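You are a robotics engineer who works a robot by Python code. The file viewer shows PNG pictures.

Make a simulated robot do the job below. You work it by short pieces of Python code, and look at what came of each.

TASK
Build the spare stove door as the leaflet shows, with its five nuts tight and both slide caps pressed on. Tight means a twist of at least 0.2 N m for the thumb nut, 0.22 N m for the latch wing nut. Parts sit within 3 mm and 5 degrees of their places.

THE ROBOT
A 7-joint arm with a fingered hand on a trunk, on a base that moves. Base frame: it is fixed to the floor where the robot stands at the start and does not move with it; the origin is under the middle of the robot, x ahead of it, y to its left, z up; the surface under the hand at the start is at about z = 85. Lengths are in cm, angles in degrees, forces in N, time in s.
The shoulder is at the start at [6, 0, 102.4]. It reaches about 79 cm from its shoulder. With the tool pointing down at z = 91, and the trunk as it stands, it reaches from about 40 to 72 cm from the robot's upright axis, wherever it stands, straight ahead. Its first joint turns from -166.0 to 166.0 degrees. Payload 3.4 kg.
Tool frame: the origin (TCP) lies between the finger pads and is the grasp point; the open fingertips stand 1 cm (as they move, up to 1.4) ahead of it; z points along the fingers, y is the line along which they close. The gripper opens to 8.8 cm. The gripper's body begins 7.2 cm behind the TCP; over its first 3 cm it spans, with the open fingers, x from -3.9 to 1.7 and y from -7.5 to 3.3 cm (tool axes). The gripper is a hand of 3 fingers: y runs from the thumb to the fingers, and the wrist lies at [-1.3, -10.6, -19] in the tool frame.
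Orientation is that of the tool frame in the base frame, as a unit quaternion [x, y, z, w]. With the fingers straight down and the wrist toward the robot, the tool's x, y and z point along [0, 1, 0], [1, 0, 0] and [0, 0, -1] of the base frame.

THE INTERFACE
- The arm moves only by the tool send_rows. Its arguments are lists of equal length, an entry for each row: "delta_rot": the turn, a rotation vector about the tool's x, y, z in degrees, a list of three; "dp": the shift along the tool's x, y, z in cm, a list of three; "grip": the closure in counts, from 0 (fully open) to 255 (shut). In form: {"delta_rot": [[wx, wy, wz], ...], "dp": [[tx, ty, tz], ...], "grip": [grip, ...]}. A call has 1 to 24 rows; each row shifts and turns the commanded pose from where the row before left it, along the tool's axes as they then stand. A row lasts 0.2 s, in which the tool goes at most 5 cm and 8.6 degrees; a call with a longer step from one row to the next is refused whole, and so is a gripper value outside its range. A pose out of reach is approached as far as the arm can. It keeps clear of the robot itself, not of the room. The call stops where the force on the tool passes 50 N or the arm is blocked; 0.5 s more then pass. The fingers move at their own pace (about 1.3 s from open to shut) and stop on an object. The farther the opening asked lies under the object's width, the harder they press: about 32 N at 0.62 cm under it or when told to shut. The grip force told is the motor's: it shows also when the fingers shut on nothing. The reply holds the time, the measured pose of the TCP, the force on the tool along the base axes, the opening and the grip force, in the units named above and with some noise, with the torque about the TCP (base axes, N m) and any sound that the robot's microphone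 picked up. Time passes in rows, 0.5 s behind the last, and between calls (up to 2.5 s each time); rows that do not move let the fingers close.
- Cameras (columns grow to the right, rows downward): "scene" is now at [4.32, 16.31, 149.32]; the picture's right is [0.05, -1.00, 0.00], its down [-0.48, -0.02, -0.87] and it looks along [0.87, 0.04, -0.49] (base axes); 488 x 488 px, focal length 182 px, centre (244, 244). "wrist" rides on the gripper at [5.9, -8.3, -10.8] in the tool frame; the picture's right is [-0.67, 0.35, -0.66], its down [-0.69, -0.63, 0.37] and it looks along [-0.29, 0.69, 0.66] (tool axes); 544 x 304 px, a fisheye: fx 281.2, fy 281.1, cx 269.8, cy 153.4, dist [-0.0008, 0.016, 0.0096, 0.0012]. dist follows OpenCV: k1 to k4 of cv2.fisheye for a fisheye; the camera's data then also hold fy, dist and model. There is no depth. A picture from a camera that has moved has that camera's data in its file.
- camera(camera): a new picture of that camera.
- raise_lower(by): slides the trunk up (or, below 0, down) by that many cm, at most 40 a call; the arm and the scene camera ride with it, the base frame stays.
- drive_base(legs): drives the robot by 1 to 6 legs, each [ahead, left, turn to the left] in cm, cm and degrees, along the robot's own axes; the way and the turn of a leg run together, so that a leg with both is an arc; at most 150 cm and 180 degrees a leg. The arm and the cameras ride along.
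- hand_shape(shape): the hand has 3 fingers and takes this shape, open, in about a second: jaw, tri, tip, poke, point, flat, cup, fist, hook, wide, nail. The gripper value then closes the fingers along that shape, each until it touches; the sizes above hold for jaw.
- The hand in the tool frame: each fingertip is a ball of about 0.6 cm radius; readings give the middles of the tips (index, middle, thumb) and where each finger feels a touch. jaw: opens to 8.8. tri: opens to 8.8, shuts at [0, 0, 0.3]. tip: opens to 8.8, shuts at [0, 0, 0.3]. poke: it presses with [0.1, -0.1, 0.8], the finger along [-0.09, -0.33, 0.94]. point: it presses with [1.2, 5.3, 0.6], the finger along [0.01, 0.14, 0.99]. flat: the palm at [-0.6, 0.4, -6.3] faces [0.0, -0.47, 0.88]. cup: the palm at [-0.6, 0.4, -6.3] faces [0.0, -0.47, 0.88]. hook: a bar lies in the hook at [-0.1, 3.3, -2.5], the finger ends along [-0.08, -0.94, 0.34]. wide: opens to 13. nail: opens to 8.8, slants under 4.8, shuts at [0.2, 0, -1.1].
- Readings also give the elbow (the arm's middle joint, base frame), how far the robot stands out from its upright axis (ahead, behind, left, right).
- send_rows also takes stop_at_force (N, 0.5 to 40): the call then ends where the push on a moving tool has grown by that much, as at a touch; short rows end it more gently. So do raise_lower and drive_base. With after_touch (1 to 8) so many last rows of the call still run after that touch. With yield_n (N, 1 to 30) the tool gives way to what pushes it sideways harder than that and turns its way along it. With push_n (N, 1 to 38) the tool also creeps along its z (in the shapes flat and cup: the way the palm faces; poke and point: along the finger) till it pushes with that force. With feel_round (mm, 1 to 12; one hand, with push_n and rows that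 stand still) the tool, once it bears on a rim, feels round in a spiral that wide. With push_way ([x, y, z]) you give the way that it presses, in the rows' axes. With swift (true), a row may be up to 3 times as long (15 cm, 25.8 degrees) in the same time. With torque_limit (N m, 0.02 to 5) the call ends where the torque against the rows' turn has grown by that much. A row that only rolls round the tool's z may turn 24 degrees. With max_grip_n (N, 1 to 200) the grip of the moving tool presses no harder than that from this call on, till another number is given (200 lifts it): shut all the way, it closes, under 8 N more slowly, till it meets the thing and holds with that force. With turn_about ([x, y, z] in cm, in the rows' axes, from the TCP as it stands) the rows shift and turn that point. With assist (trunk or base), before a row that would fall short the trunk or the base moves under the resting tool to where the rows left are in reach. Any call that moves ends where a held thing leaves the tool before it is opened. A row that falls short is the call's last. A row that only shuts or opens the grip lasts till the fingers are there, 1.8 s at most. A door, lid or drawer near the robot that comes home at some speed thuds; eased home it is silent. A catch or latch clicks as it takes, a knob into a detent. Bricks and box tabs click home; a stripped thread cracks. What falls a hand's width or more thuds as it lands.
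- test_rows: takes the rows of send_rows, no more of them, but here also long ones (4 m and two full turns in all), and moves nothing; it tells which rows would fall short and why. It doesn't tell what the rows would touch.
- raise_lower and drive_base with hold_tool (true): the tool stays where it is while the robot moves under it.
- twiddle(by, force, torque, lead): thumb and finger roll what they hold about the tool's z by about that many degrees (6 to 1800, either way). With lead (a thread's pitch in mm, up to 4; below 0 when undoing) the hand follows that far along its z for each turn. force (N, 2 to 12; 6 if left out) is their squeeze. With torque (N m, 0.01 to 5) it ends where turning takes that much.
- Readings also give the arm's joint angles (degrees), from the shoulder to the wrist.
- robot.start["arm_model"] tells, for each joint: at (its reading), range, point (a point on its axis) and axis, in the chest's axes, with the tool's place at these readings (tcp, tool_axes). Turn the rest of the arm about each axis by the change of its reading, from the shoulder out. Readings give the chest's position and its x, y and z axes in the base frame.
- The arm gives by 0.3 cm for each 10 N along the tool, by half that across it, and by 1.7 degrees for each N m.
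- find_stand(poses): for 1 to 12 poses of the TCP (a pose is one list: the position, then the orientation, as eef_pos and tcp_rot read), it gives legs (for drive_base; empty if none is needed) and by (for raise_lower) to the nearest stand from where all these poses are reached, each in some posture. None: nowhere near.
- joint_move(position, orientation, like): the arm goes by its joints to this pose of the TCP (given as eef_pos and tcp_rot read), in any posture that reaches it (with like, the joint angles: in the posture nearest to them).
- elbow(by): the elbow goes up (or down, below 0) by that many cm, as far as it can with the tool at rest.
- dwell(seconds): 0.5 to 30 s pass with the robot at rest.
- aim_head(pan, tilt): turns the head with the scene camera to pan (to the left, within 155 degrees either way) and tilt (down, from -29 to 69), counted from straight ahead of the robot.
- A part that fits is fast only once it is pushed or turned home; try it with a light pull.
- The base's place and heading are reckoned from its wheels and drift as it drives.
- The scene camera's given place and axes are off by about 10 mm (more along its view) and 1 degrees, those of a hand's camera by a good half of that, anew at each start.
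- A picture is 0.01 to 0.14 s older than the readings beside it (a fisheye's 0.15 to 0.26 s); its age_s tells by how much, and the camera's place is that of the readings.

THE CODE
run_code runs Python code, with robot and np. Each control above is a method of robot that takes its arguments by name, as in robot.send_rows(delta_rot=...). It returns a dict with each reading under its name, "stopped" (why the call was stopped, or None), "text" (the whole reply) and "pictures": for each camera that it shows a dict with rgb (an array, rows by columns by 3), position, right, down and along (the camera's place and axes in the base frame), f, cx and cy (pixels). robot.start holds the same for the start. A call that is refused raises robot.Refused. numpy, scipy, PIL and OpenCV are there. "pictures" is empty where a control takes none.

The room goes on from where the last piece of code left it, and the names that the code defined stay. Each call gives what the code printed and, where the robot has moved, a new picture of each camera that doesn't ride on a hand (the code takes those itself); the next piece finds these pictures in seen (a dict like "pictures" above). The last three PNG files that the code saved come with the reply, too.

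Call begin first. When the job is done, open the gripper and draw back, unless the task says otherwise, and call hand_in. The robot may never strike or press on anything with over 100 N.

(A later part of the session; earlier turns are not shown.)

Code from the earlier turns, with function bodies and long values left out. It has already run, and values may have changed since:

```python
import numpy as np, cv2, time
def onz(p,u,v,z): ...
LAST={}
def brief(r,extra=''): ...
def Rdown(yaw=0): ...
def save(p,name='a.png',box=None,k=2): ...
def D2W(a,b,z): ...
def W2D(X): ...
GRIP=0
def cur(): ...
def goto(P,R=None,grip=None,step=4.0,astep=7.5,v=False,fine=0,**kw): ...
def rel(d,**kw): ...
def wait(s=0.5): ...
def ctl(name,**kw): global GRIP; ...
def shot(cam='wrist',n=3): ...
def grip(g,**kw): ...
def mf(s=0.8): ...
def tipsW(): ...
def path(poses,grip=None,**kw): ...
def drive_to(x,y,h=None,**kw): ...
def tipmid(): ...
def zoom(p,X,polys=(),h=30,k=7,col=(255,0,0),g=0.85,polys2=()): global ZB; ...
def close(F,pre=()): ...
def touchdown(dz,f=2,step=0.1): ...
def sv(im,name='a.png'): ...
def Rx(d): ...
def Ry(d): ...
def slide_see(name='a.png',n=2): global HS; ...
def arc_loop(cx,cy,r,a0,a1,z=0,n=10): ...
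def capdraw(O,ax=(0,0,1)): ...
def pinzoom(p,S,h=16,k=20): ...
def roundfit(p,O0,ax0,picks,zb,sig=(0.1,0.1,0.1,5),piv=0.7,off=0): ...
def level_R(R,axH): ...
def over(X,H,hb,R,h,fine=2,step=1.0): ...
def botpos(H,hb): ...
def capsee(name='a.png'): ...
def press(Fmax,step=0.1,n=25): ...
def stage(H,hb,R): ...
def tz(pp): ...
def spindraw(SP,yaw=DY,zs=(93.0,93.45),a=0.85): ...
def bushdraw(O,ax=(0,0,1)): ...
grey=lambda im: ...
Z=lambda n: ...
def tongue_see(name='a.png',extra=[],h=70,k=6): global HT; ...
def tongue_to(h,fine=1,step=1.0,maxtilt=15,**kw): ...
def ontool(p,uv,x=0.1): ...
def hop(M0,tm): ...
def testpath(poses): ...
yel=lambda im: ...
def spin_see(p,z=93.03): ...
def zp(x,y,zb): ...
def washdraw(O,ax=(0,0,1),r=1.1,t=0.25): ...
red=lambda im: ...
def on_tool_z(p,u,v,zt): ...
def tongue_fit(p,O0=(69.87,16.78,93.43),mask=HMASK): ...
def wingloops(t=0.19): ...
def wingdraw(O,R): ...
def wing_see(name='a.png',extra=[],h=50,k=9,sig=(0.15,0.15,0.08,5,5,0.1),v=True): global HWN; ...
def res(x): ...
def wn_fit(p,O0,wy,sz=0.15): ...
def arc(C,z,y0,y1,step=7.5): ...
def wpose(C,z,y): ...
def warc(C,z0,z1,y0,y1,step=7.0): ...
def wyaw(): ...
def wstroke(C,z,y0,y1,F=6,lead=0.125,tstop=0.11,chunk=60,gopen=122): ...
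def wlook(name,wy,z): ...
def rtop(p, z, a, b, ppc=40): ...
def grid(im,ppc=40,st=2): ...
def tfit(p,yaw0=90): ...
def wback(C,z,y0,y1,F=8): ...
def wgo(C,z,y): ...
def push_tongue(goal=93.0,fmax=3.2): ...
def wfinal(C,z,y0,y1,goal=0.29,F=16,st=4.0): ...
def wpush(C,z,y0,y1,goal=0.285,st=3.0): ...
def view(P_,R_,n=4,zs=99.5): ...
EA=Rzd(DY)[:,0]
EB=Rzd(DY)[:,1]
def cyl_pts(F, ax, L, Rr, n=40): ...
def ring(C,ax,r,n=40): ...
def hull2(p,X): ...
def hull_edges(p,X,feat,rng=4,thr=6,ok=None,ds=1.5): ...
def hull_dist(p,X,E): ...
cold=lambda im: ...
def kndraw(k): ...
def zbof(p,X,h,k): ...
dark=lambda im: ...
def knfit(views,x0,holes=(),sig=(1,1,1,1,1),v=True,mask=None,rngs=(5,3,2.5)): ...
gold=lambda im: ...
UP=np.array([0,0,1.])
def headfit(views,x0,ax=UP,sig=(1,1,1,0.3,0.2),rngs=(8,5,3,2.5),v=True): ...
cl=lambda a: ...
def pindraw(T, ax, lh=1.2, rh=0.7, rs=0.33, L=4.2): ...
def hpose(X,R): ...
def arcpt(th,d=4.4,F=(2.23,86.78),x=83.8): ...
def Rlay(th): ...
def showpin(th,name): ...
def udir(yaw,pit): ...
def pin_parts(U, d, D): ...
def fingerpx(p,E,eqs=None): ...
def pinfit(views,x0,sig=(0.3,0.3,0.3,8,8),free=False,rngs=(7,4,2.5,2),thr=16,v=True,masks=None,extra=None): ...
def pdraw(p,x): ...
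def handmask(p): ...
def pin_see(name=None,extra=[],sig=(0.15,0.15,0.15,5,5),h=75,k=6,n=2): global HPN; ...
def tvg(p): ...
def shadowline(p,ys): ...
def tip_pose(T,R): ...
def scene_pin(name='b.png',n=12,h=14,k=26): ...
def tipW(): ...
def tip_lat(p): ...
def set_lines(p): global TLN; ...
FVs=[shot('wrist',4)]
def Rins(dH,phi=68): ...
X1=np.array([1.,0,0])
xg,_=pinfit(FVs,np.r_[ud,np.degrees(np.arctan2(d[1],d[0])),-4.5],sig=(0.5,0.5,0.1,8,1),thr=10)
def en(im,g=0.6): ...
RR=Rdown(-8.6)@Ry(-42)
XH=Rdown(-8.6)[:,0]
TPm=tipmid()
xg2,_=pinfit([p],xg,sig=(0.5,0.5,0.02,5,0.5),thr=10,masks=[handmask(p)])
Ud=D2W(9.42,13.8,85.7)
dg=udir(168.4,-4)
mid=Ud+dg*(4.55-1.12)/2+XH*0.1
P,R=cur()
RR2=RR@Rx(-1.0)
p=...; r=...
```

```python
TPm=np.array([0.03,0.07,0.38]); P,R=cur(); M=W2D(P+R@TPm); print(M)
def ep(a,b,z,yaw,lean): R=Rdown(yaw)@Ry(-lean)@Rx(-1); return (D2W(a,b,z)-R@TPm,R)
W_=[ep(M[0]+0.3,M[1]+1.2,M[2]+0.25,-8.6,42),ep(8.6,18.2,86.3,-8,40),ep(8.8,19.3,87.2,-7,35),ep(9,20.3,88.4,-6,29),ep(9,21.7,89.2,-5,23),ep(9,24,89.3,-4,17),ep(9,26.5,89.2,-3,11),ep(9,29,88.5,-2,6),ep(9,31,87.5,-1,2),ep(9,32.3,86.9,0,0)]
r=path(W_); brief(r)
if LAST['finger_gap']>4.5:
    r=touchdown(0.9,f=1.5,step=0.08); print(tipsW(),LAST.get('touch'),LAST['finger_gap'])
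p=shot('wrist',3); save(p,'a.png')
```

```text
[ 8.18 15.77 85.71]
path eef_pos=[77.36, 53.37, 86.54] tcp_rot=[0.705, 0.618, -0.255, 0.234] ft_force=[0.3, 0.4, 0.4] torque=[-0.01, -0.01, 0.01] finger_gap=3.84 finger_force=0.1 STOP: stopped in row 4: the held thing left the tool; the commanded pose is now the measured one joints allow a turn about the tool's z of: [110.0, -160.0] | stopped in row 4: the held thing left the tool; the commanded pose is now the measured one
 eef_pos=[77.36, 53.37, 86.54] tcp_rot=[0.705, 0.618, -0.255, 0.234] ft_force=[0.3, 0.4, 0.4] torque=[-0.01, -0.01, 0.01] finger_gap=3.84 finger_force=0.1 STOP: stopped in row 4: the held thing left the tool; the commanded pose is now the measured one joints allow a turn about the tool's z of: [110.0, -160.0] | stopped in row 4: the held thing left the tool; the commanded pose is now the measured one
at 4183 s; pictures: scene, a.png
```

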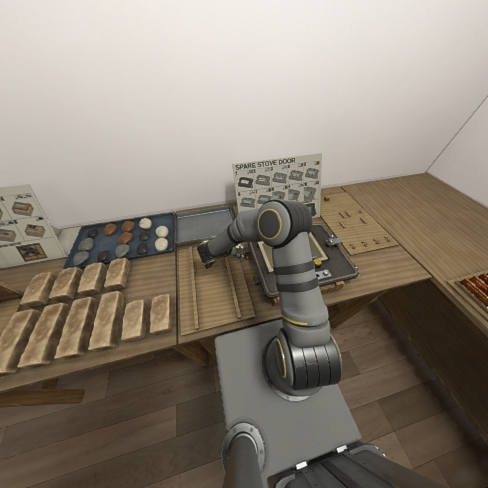

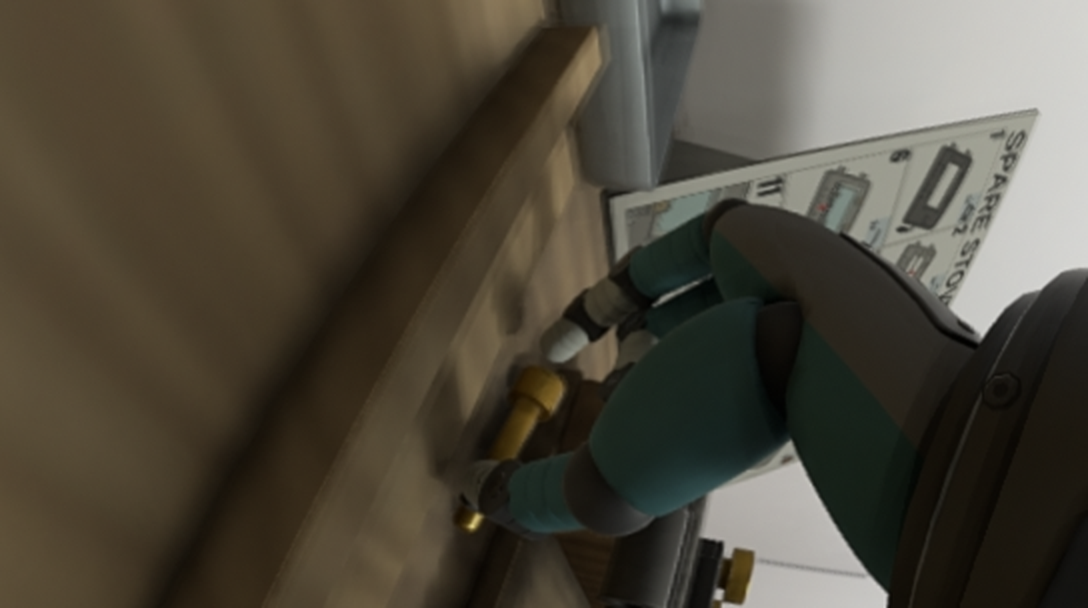

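```python
grip(55); wait(0.5)
p=shot('wrist',5); FV2=[p]
r=goto(D2W(9,22.5,93),Rdown(-5)@Ry(-25),step=1.5,fine=1); p=shot('wrist',5); FV2.append(p); save(p,'b.png')
print(W2D(onz(FV2[0],466/2,522/2,85.37)),W2D(onz(FV2[0],533/2,402/2,85.7)))
tp=onz(FV2[0],466/2,522/2,85.37); ud=onz(FV2[0],533/2,402/2,85.7); d=tp-ud
xg,_=pinfit(FV2,np.r_[ud,np.degrees(np.arctan2(d[1],d[0])),-4.3],sig=(0.5,0.5,0.05,8,0.5),thr=10,masks=[handmask(q) for q in FV2])
print(W2D(xg[:3]),W2D(xg[:3]+udir(xg[3],xg[4])*4.55))
sv(np.hstack([en(zoom(q,xg[:3]+udir(xg[3],xg[4])*2,pdraw(q,xg),h=60,k=6)) for q in FV2]),'a.png')
```

```text
[ 5.42 16.3  85.37] [10.05 15.66 85.7 ]
pin [ 78.33  51.63  85.85 177.32  -4.07]  [ 0.3  0.  -0.3  0. ] [(65, 104), (44, 66)]
[ 9.61 16.4  85.85] [ 5.09 16.84 85.52]
at 4188 s; pictures: scene, b.png, a.png
```

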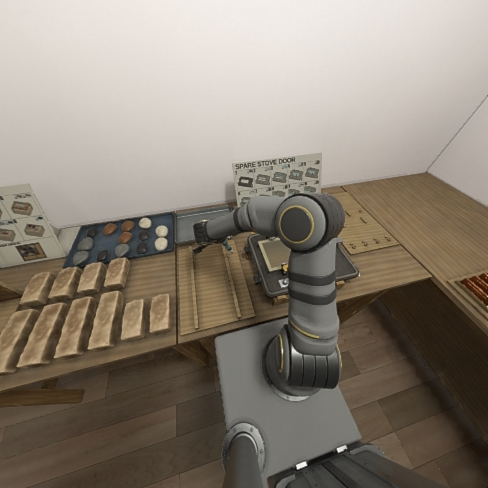

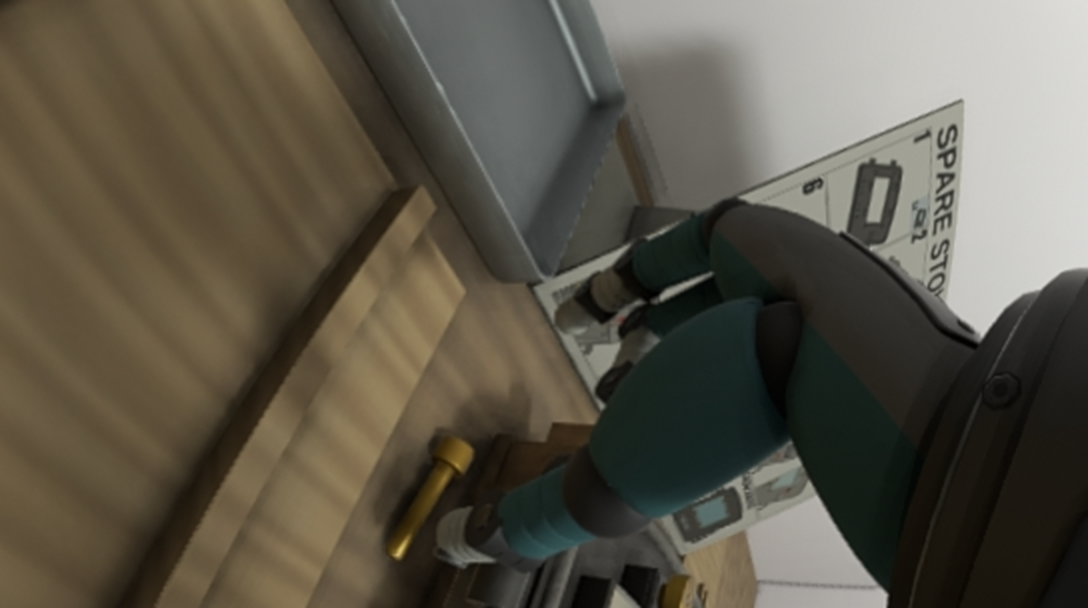

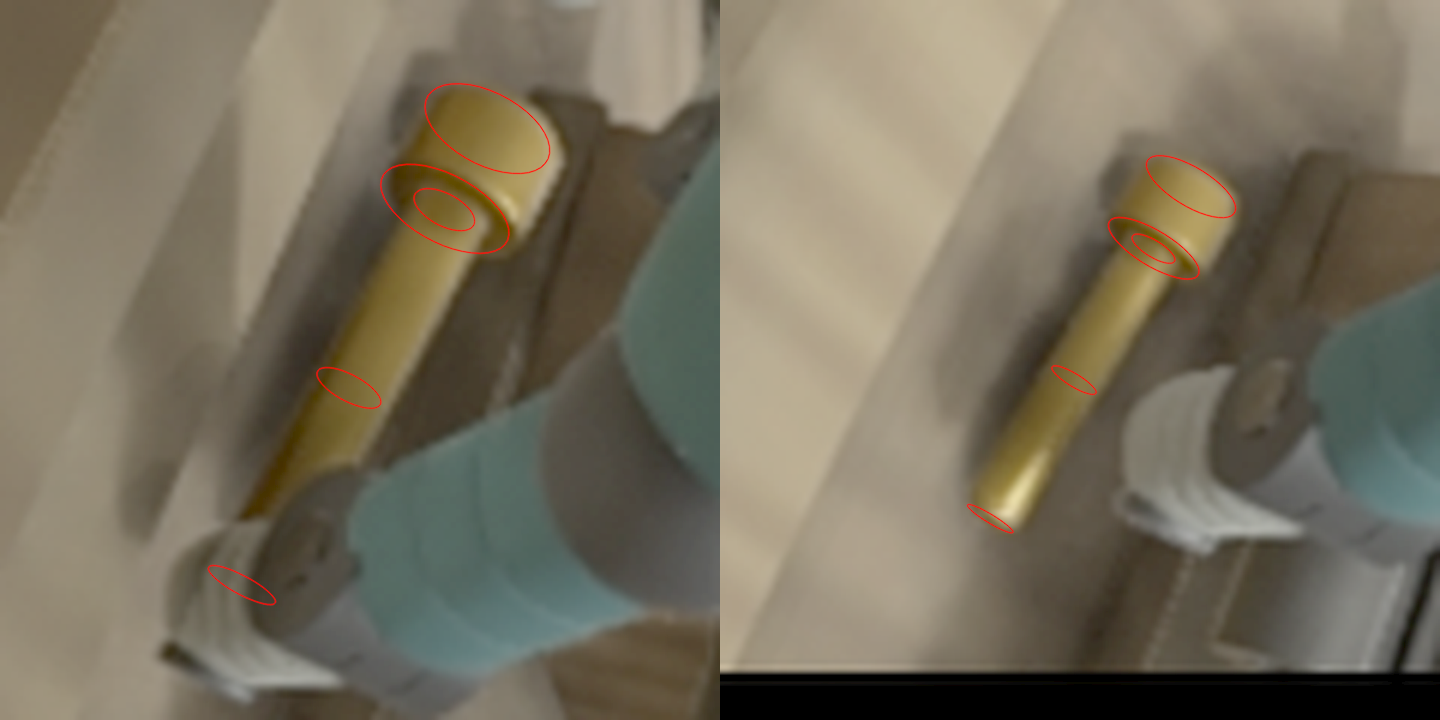

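```python
r=goto(D2W(16,21,96),Rdown(40),step=2,fine=1); pa=shot('wrist',4); save(pa,'b.png')
r=goto(D2W(19,19.5,96),Rdown(95),step=2,fine=1); pb=shot('wrist',4); save(pb,'c.png')
sv(np.hstack([grid(en(rtop(q,85.0,(2,26),(6,28),35),0.8),35,2) for q in (pa,pb)]),'a.png'); print(W2D(pa['position']),W2D(pb['position']))
```

```text
[  5.4   20.49 107.28] [ 13.36  10.52 107.28]
at 4195 s; pictures: scene, b.png, c.png, a.png
```

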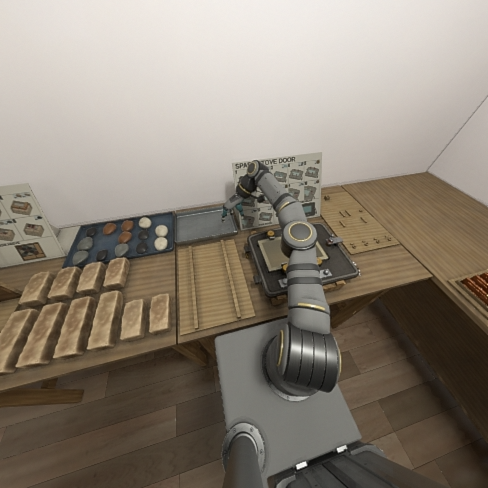

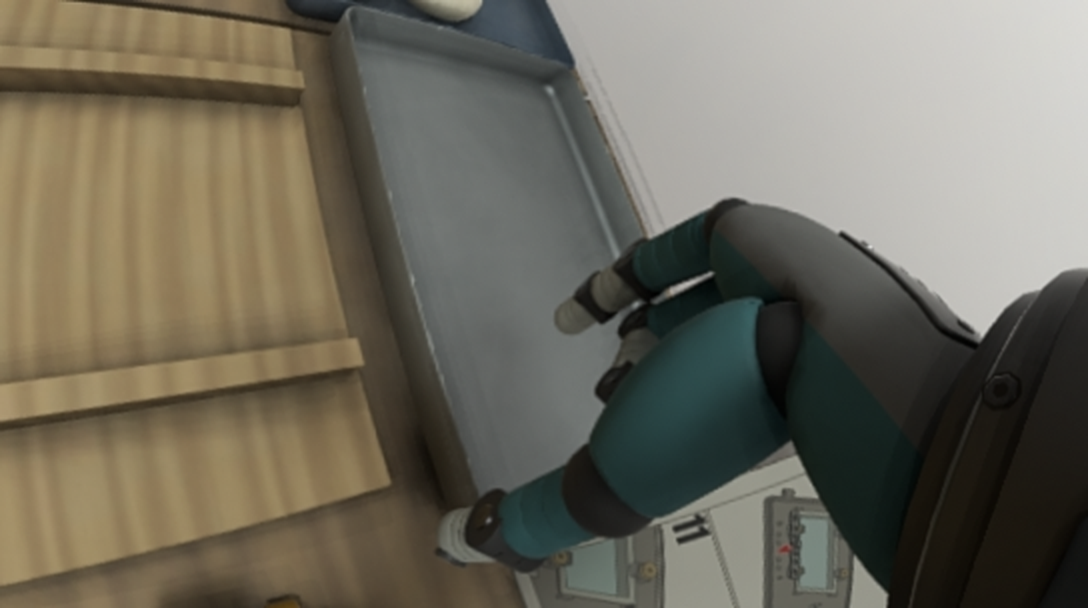

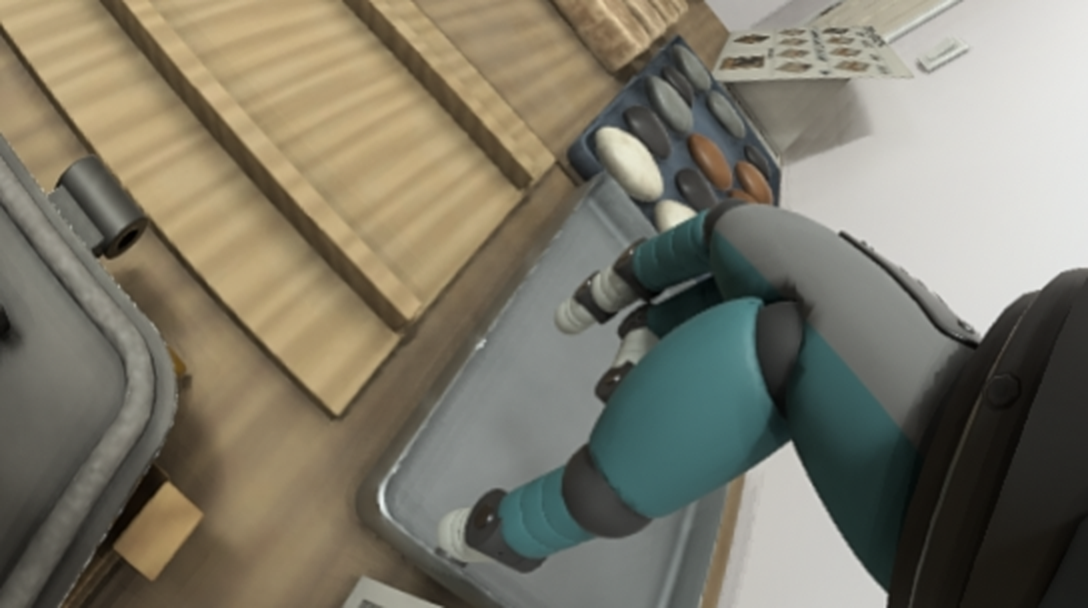

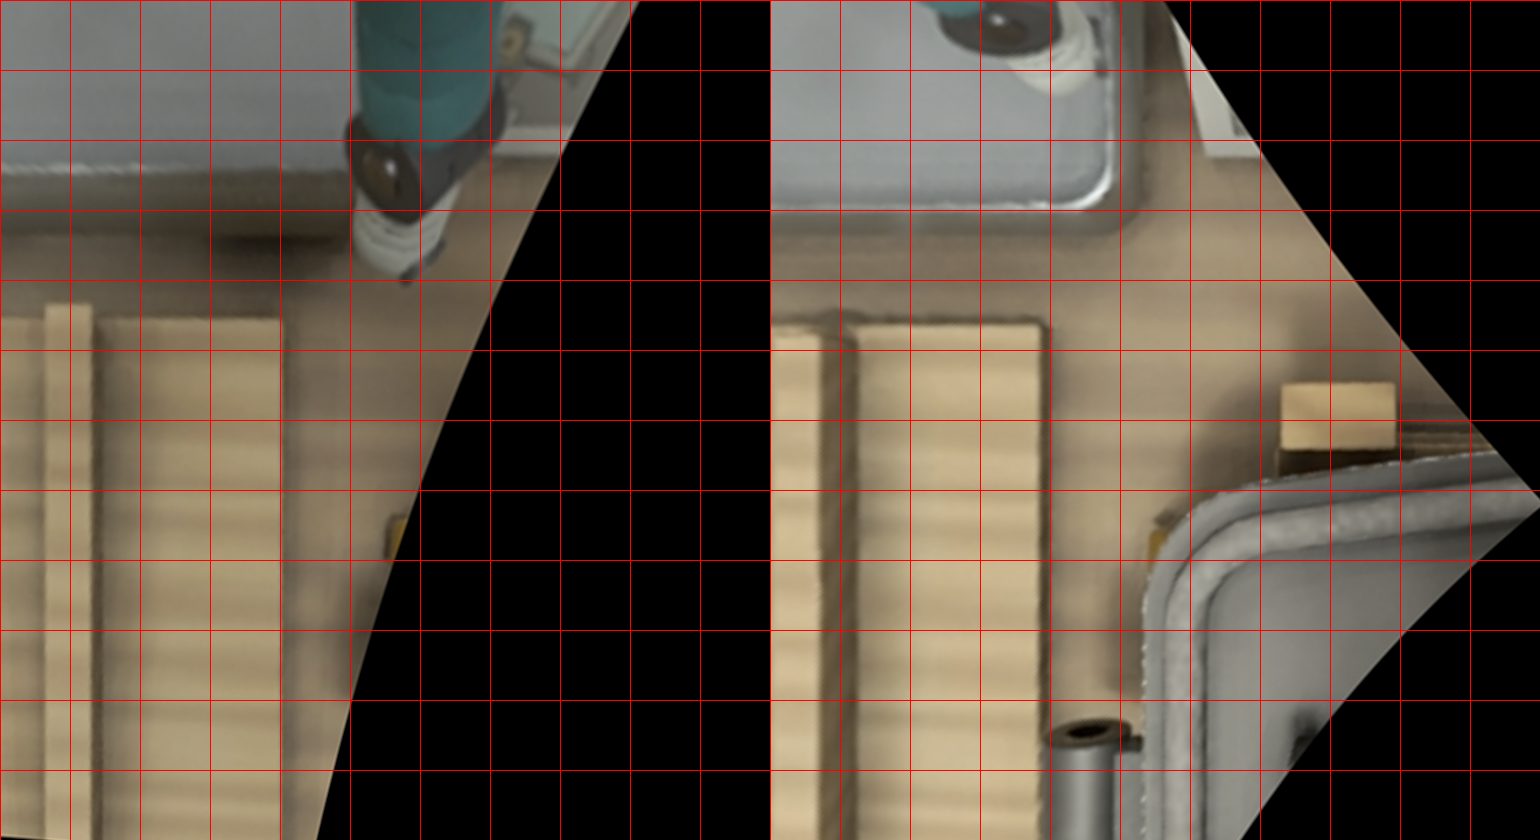

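```python
goto(D2W(10,18,99),Rdown(40),step=2.5); r=drive_to(28.3,55); brief(r)
RR=Rdown(-2.7)@Ry(-40)@Rx(-1); XH=Rdown(-2.7)[:,0]
dg=udir(xg[3],xg[4]); mid=xg[:3]+dg*(4.55-1.12)/2; mid[2]=85.85; TPm=np.array([0.02,-0.015,0.3])
goto(mid+XH*5+[0,0,8]-RR@TPm,RR,step=2,astep=7); r=goto(mid+XH*1.8+[0,0,0.9]-RR@TPm,RR,step=0.7,fine=1,stop_at_force=3); brief(r)
p=shot('wrist',5); xg2,_=pinfit([p],np.r_[xg[:2],85.75,xg[3:]],sig=(0.5,0.5,0.02,5,0.5),thr=10,masks=[handmask(p)]); print(W2D(xg2[:3]),[W2D(t).round(2) for t in tipsW()])
sv(en(zoom(p,mid,pdraw(p,xg2),h=90,k=5)),'a.png')
```

```text
base [27.92, 49.3, 2.9] stopped in leg 1: the robot was blocked (the scanner: something stands in the base's way); the commanded pose is now the measured one
 eef_pos=[78.72, 54.18, 99.12] tcp_rot=[0.422, 0.906, -0.001, 0.001] ft_force=[-0.6, -0.4, -0.3] torque=[-0.05, 0.0, 0.03] finger_gap=7.13 finger_force=0.0 STOP: stopped in leg 1: the robot was blocked (the scanner: something stands in the base's way); the commanded pose is now the measured one stops so far: 1 | stopped in leg 1: the robot was blocked (the scanner: something stands in the base's way); the commanded pose is now the measured one
 eef_pos=[76.77, 53.66, 87.07] tcp_rot=[0.679, 0.65, -0.241, 0.242] ft_force=[-0.9, 0.8, -0.1] torque=[-0.03, 0.01, 0.02] finger_gap=7.13 finger_force=0.1   joints allow a turn about the tool's z of: [130.0, -160.0] | stops so far: 1
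pin [ 78.33  51.51  85.63 174.12  -2.68]   [(67, 100)]
[ 9.6  16.29 85.63] [array([12.07, 17.8 , 86.73]), array([ 7.9 , 20.5 , 90.65]), array([ 3.98, 18.58, 86.71])]
at 4206 s; pictures: scene, a.png
```

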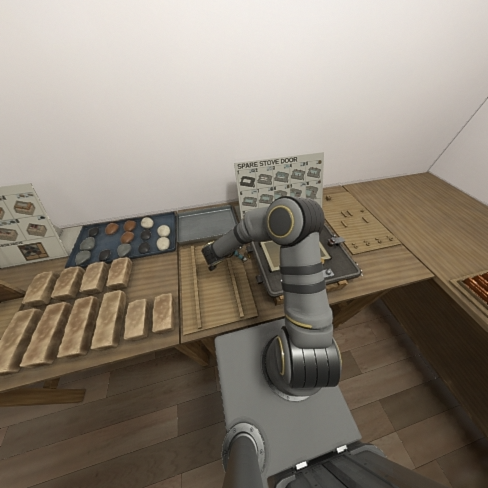

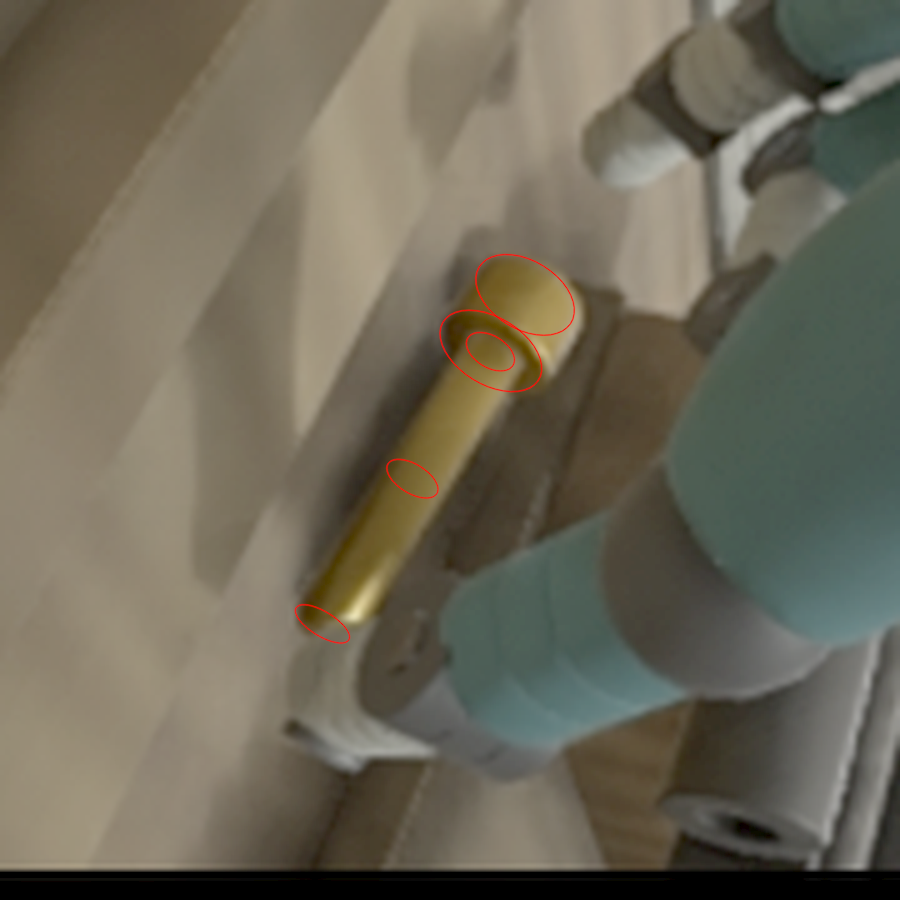

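```python
mid=D2W(7.9,16.5,85.8); RR=Rdown(-3.8)@Ry(-40)@Rx(-1)
r=goto(mid+[0,0,0.15]-RR@TPm,RR,step=0.25,stop_at_force=2.5); r=rel([0,0,-0.2],step=0.06,stop_at_force=2); print([W2D(t).round(2) for t in tipsW()],mf(),LAST.get('touch'))
close(2.5); print([W2D(t).round(2) for t in tipsW()])
p=shot('wrist',3); sv(en(zoom(p,mid,[],h=90,k=5)),'a.png')
if LAST['finger_gap']>4.5:
    P,R=cur(); M=W2D(P+R@TPm); z=M[2]+0.02
    def ep(a,b,z,yaw,lean): R=Rdown(yaw)@Ry(-lean)@Rx(-1); return (D2W(a,b,z)-R@TPm,R)
    W_=[ep(M[0]+(12.0-M[0])*s,M[1]+(17.35-M[1])*min(1,s*1.3),z,-3.8+16*s,40) for s in np.linspace(0,1,13)[1:]]
    r=path(W_); brief(r); print([W2D(t).round(2) for t in tipsW()])
    p=shot('wrist',3); sv(en(zoom(p,cur()[0],[],h=90,k=5)),'b.png')
```

```text
[array([11.87, 15.9 , 85.71]), array([ 7.75, 18.67, 89.62]), array([ 3.8 , 16.84, 85.68])] [-0.17  0.08 -0.15] None
 eef_pos=[76.68, 51.92, 86.06] tcp_rot=[0.685, 0.643, -0.242, 0.241] ft_force=[-0.1, 0.9, 0.4] torque=[-0.04, 0.03, -0.01] finger_gap=5.67 finger_force=2.4   mean force: [-0.37, 0.02, -0.05] | touch: [[-0.03, 2.66, 0.48], -, [-0.02, -3.08, 0.5]] | stops so far: 1
[array([10.98, 16.12, 85.77]), array([ 7.86, 18.93, 89.87]), array([ 4.37, 16.86, 85.74])]
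path eef_pos=[78.52, 52.34, 85.96] tcp_rot=[0.639, 0.688, -0.23, 0.255] ft_force=[-0.5, -0.2, 0.9] torque=[0.01, 0.05, -0.01] finger_gap=3.92 finger_force=0.0 STOP: stopped in row 8: the held thing left the tool; the commanded pose is now the measured one touch: [-, -, [0.21, -3.41, 1.01]] | joints allow a turn about the tool's z of: [140.0, -170.0] | stops so far: 1 | stopped in row 8: the held thing left the tool; the commanded pose is now the measured one
 eef_pos=[78.52, 52.34, 85.96] tcp_rot=[0.639, 0.688, -0.23, 0.255] ft_force=[-0.5, -0.2, 0.9] torque=[0.01, 0.05, -0.01] finger_gap=3.92 finger_force=0.0 STOP: stopped in row 8: the held thing left the tool; the commanded pose is now the measured one touch: [-, -, [0.21, -3.41, 1.01]] | joints allow a turn about the tool's z of: [140.0, -170.0] | stops so far: 1 | stopped in row 8: the held thing left the tool; the commanded pose is now the measured one
[array([12.03, 16.98, 85.62]), array([ 9.42, 19.02, 89.45]), array([ 6.78, 16.76, 85.83])]
at 4215 s; pictures: scene, a.png, b.png
```

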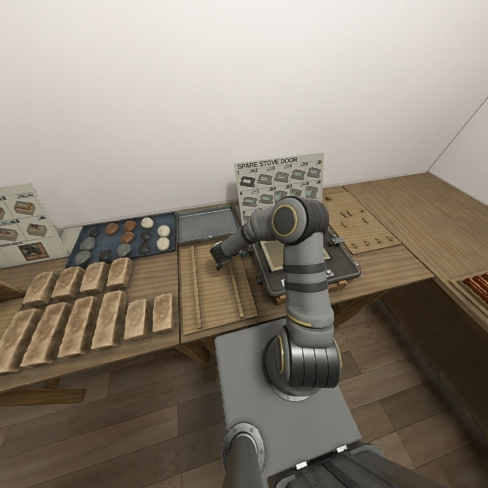

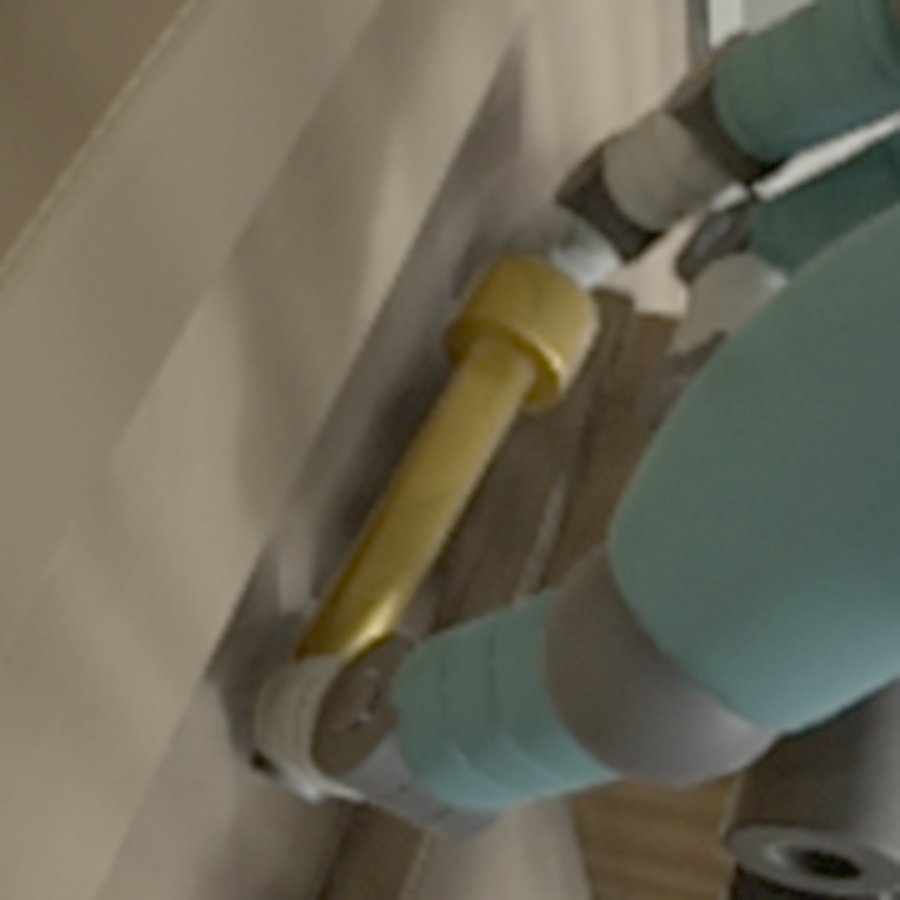

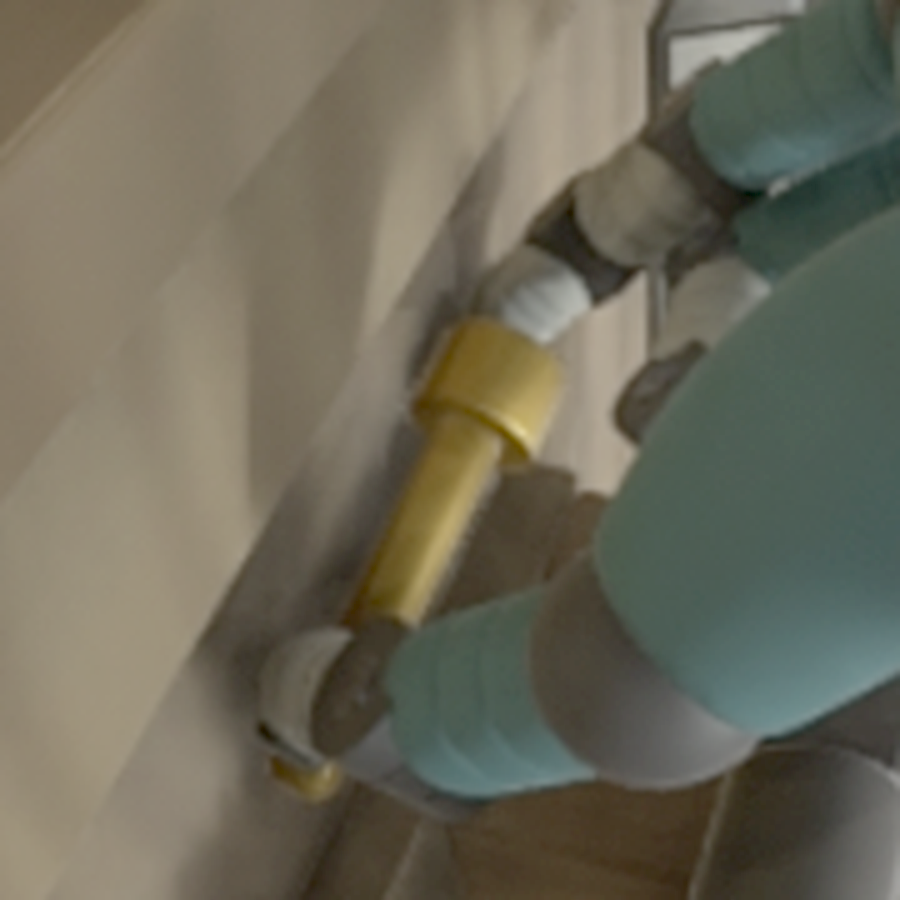

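```python
p=shot('wrist',5)
xg,_=pinfit([p],np.r_[D2W(10.2,16.7,85.7),189,-4.3],sig=(0.5,0.5,0.02,8,0.3),thr=10,masks=[handmask(p)],rngs=(10,7,4,2.5,2))
dg=udir(xg[3],xg[4]); print(W2D(xg[:3]),W2D(xg[:3]+dg*4.55),[W2D(t).round(2) for t in tipsW()],LAST['finger_gap'],GRIP)
sv(en(zoom(p,cur()[0],pdraw(p,xg),h=90,k=5)),'a.png')
```

```text
pin [ 79.23  51.85  85.82 195.04  -4.11]   [(66, 113)]
[10.52 16.58 85.82] [ 6.08 15.62 85.5 ] [array([12.03, 16.98, 85.62]), array([ 9.42, 19.02, 89.45]), array([ 6.78, 16.76, 85.83])] 3.92 255
at 4215 s; pictures: a.png
```

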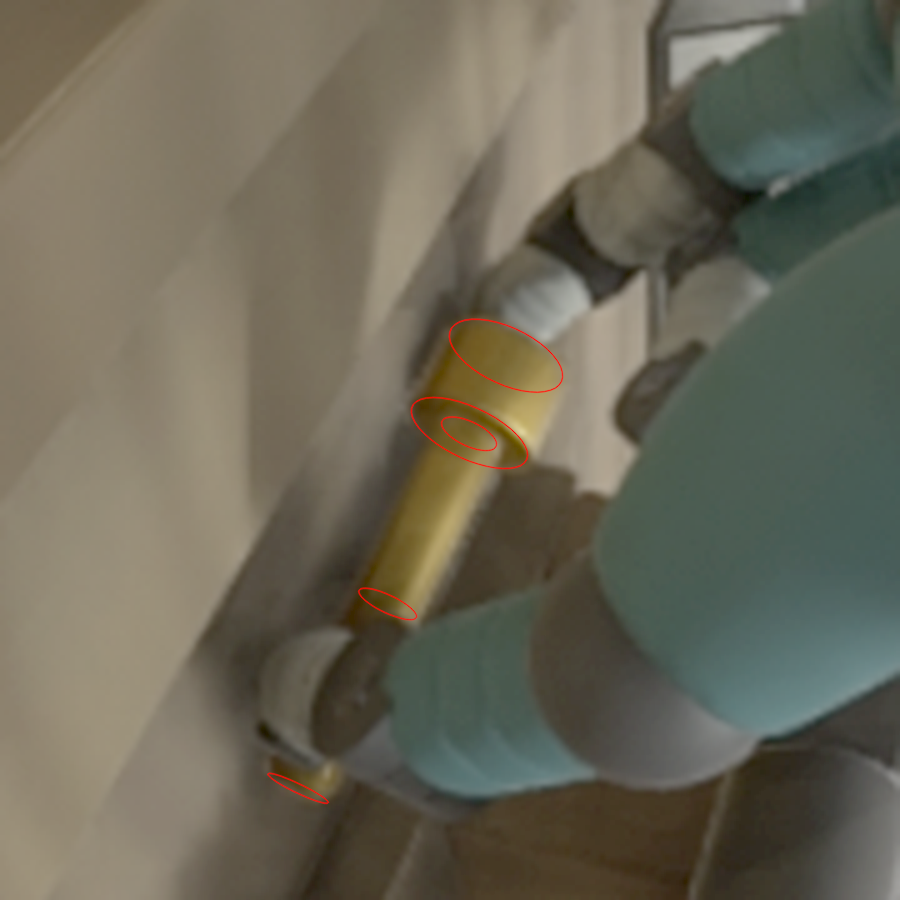

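```python
P,R=cur(); goto(P+EB*1.3+EA*0.4+[0,0,0.5],R,grip=130,step=0.4)
RR=Rdown(2.8)@Ry(-38)@Rx(-1)
goto(D2W(10.95,18.7,86.3)-RR@TPm,RR,step=0.5); grip(176); print(LAST['finger_gap'])
p=shot('wrist',4); xg,_=pinfit([p],np.r_[xg[:2],85.78,xg[3:]],sig=(0.5,0.5,0.02,8,0.3),thr=10,masks=[handmask(p)]); Uq=W2D(xg[:3]); print(Uq)
r=goto(D2W(Uq[0]+0.42,Uq[1]+0.72,85.85)-RR@TPm,RR,step=0.15,fine=1,stop_at_force=2.5); print([W2D(t).round(2) for t in tipsW()],mf(),LAST.get('touch'))
p=shot('wrist',3); sv(en(zoom(p,cur()[0],pdraw(p,xg),h=70,k=6)),'a.png')
close(2); print([W2D(t).round(2) for t in tipsW()])
p=shot('wrist',3); sv(en(zoom(p,cur()[0],[],h=70,k=6)),'b.png')
```

```text
2.83
pin [ 78.83  51.68  85.79 197.23  -3.95]   [(27, 90)]
[10.11 16.43 85.79]
[array([12.48, 17.21, 85.85]), array([10.16, 19.25, 89.65]), array([ 8.43, 17.16, 85.92])] [-0.25  0.02 -0.24] None
 eef_pos=[79.35, 52.68, 86.15] tcp_rot=[0.651, 0.687, -0.216, 0.239] ft_force=[0.1, 0.7, -0.6] torque=[0.01, -0.03, -0.02] finger_gap=0.0 finger_force=2.0   mean force: [0.29, -0.17, -0.13] | stops so far: 1
[array([10.94, 17.34, 85.72]), array([10.26, 19.46, 89.98]), array([ 9.88, 17.2 , 85.84])]
at 4225 s; pictures: scene, a.png, b.png
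```

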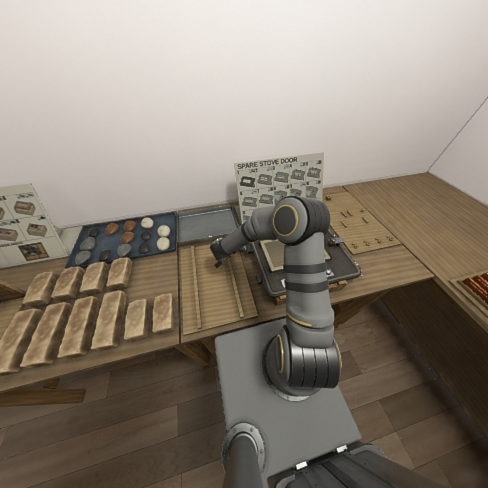

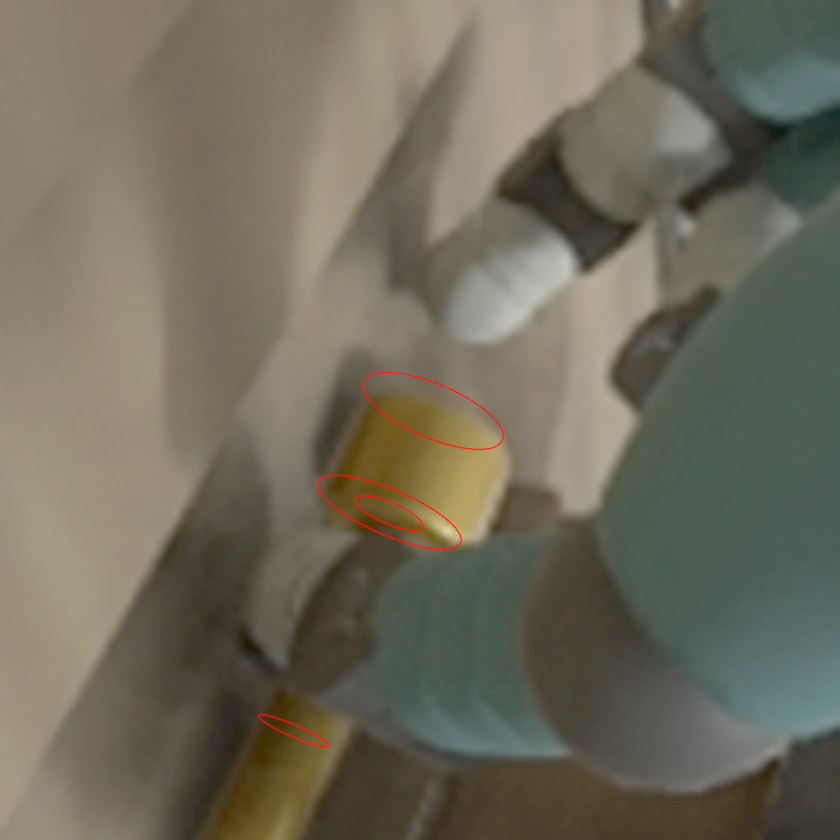

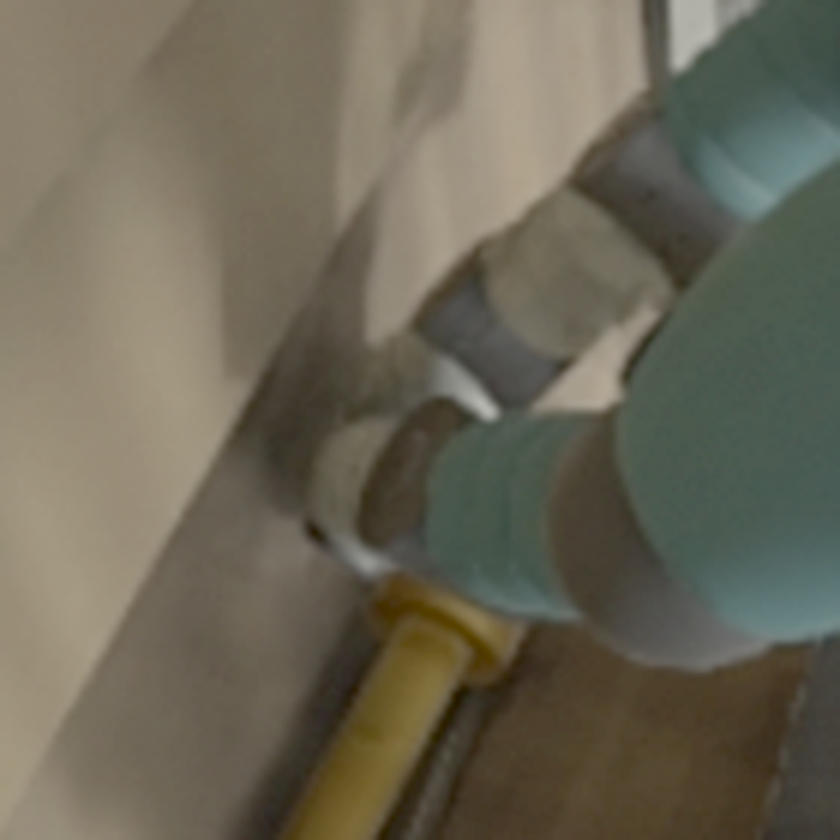

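```python
import inspect
print(cur())
print(LAST['text'])
```

```text
(array([79.311, 52.65 , 86.092]), array([[-0.037,  0.998,  0.047],
       [ 0.791,  0.058, -0.609],
       [-0.611,  0.014, -0.792]]))
clock: 4225.3
eef_pos: [79.35, 52.68, 86.15]
tcp_rot: [0.651, 0.687, -0.216, 0.239]
ft_force: [0.1, 0.7, -0.6]
mean force: [0.29, -0.17, -0.13]
torque: [0.01, -0.03, -0.02]
finger_gap: 0.0
finger_force: 2.0
shape: tip
fingertips: [[0.2, 0.29, 0.32], [-0.73, -0.3, -4.35], [0.01, -0.77, 0.29]]
joint angles: [15.9, 43.0, 38.5, 114.8, -108.1, 60.2, 83.7]
elbow: [53.91, 46.78, 124.6]
trunk travel left (down, up): [-54.9, 4.1]
robot x, y, heading: [27.92, 49.3, 2.9]
stands out: [54.7, 26.4, 27.8, 28.0]
chest position: [28.1, 49.1, 107.62]
chest axes: [[0.9988, 0.0484, 0.0001], [-0.0484, 0.9988, -0.0006], [-0.0001, 0.0006, 1.0]]
head pan, tilt: [-15.1, 50.0]
stops so far: 1
at 4225 s; pictures: none, as the robot has not moved
```

```python
p=shot('wrist',3); save(p,'a.png',k=2.2)
s=shot('scene',3); save(s,'b.png',k=2)
```

```text
at 4225 s; pictures: a.png, b.png
```

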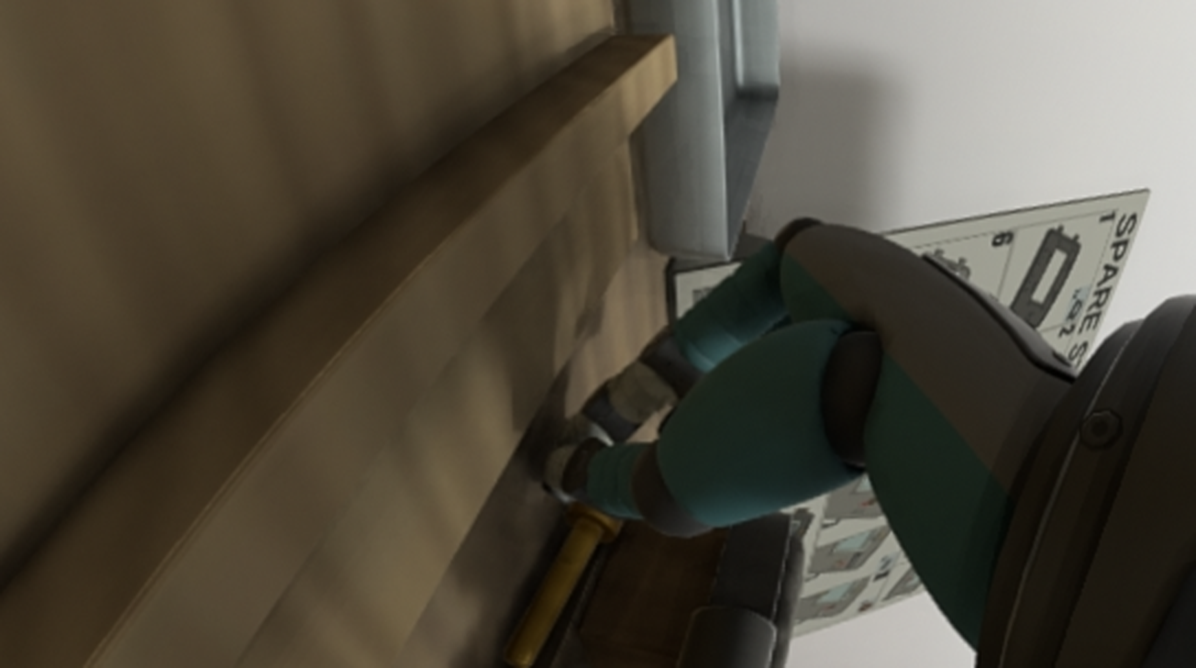

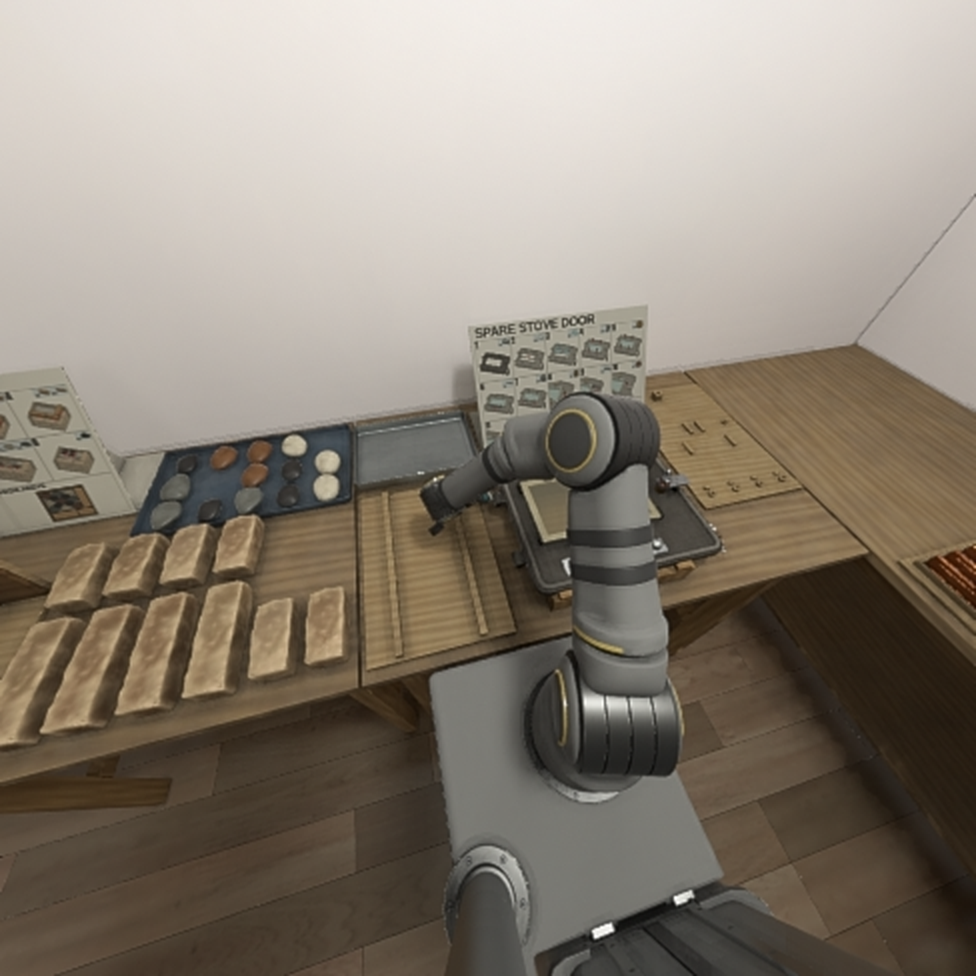

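```python
P,R=cur()
print(W2D(P))
p0=p
r=goto(P+EB*1.0+UP*1.2+EA*1.5,R,step=1.0)
p1=shot('wrist',3)
x0=np.r_[D2W(9.3,13.7,85.72),182.8,-4.3]
sv(zoom(p0,x0[:3],pdraw(p0,x0),h=70,k=6,g=0.6),'a.png'); sv(zoom(p1,x0[:3],pdraw(p1,x0),h=70,k=6,g=0.6),'b.png')
save(p1,'c.png',k=2)
```

```text
[10.64 17.38 86.09]
at 4226 s; pictures: scene, a.png, b.png, c.png
```

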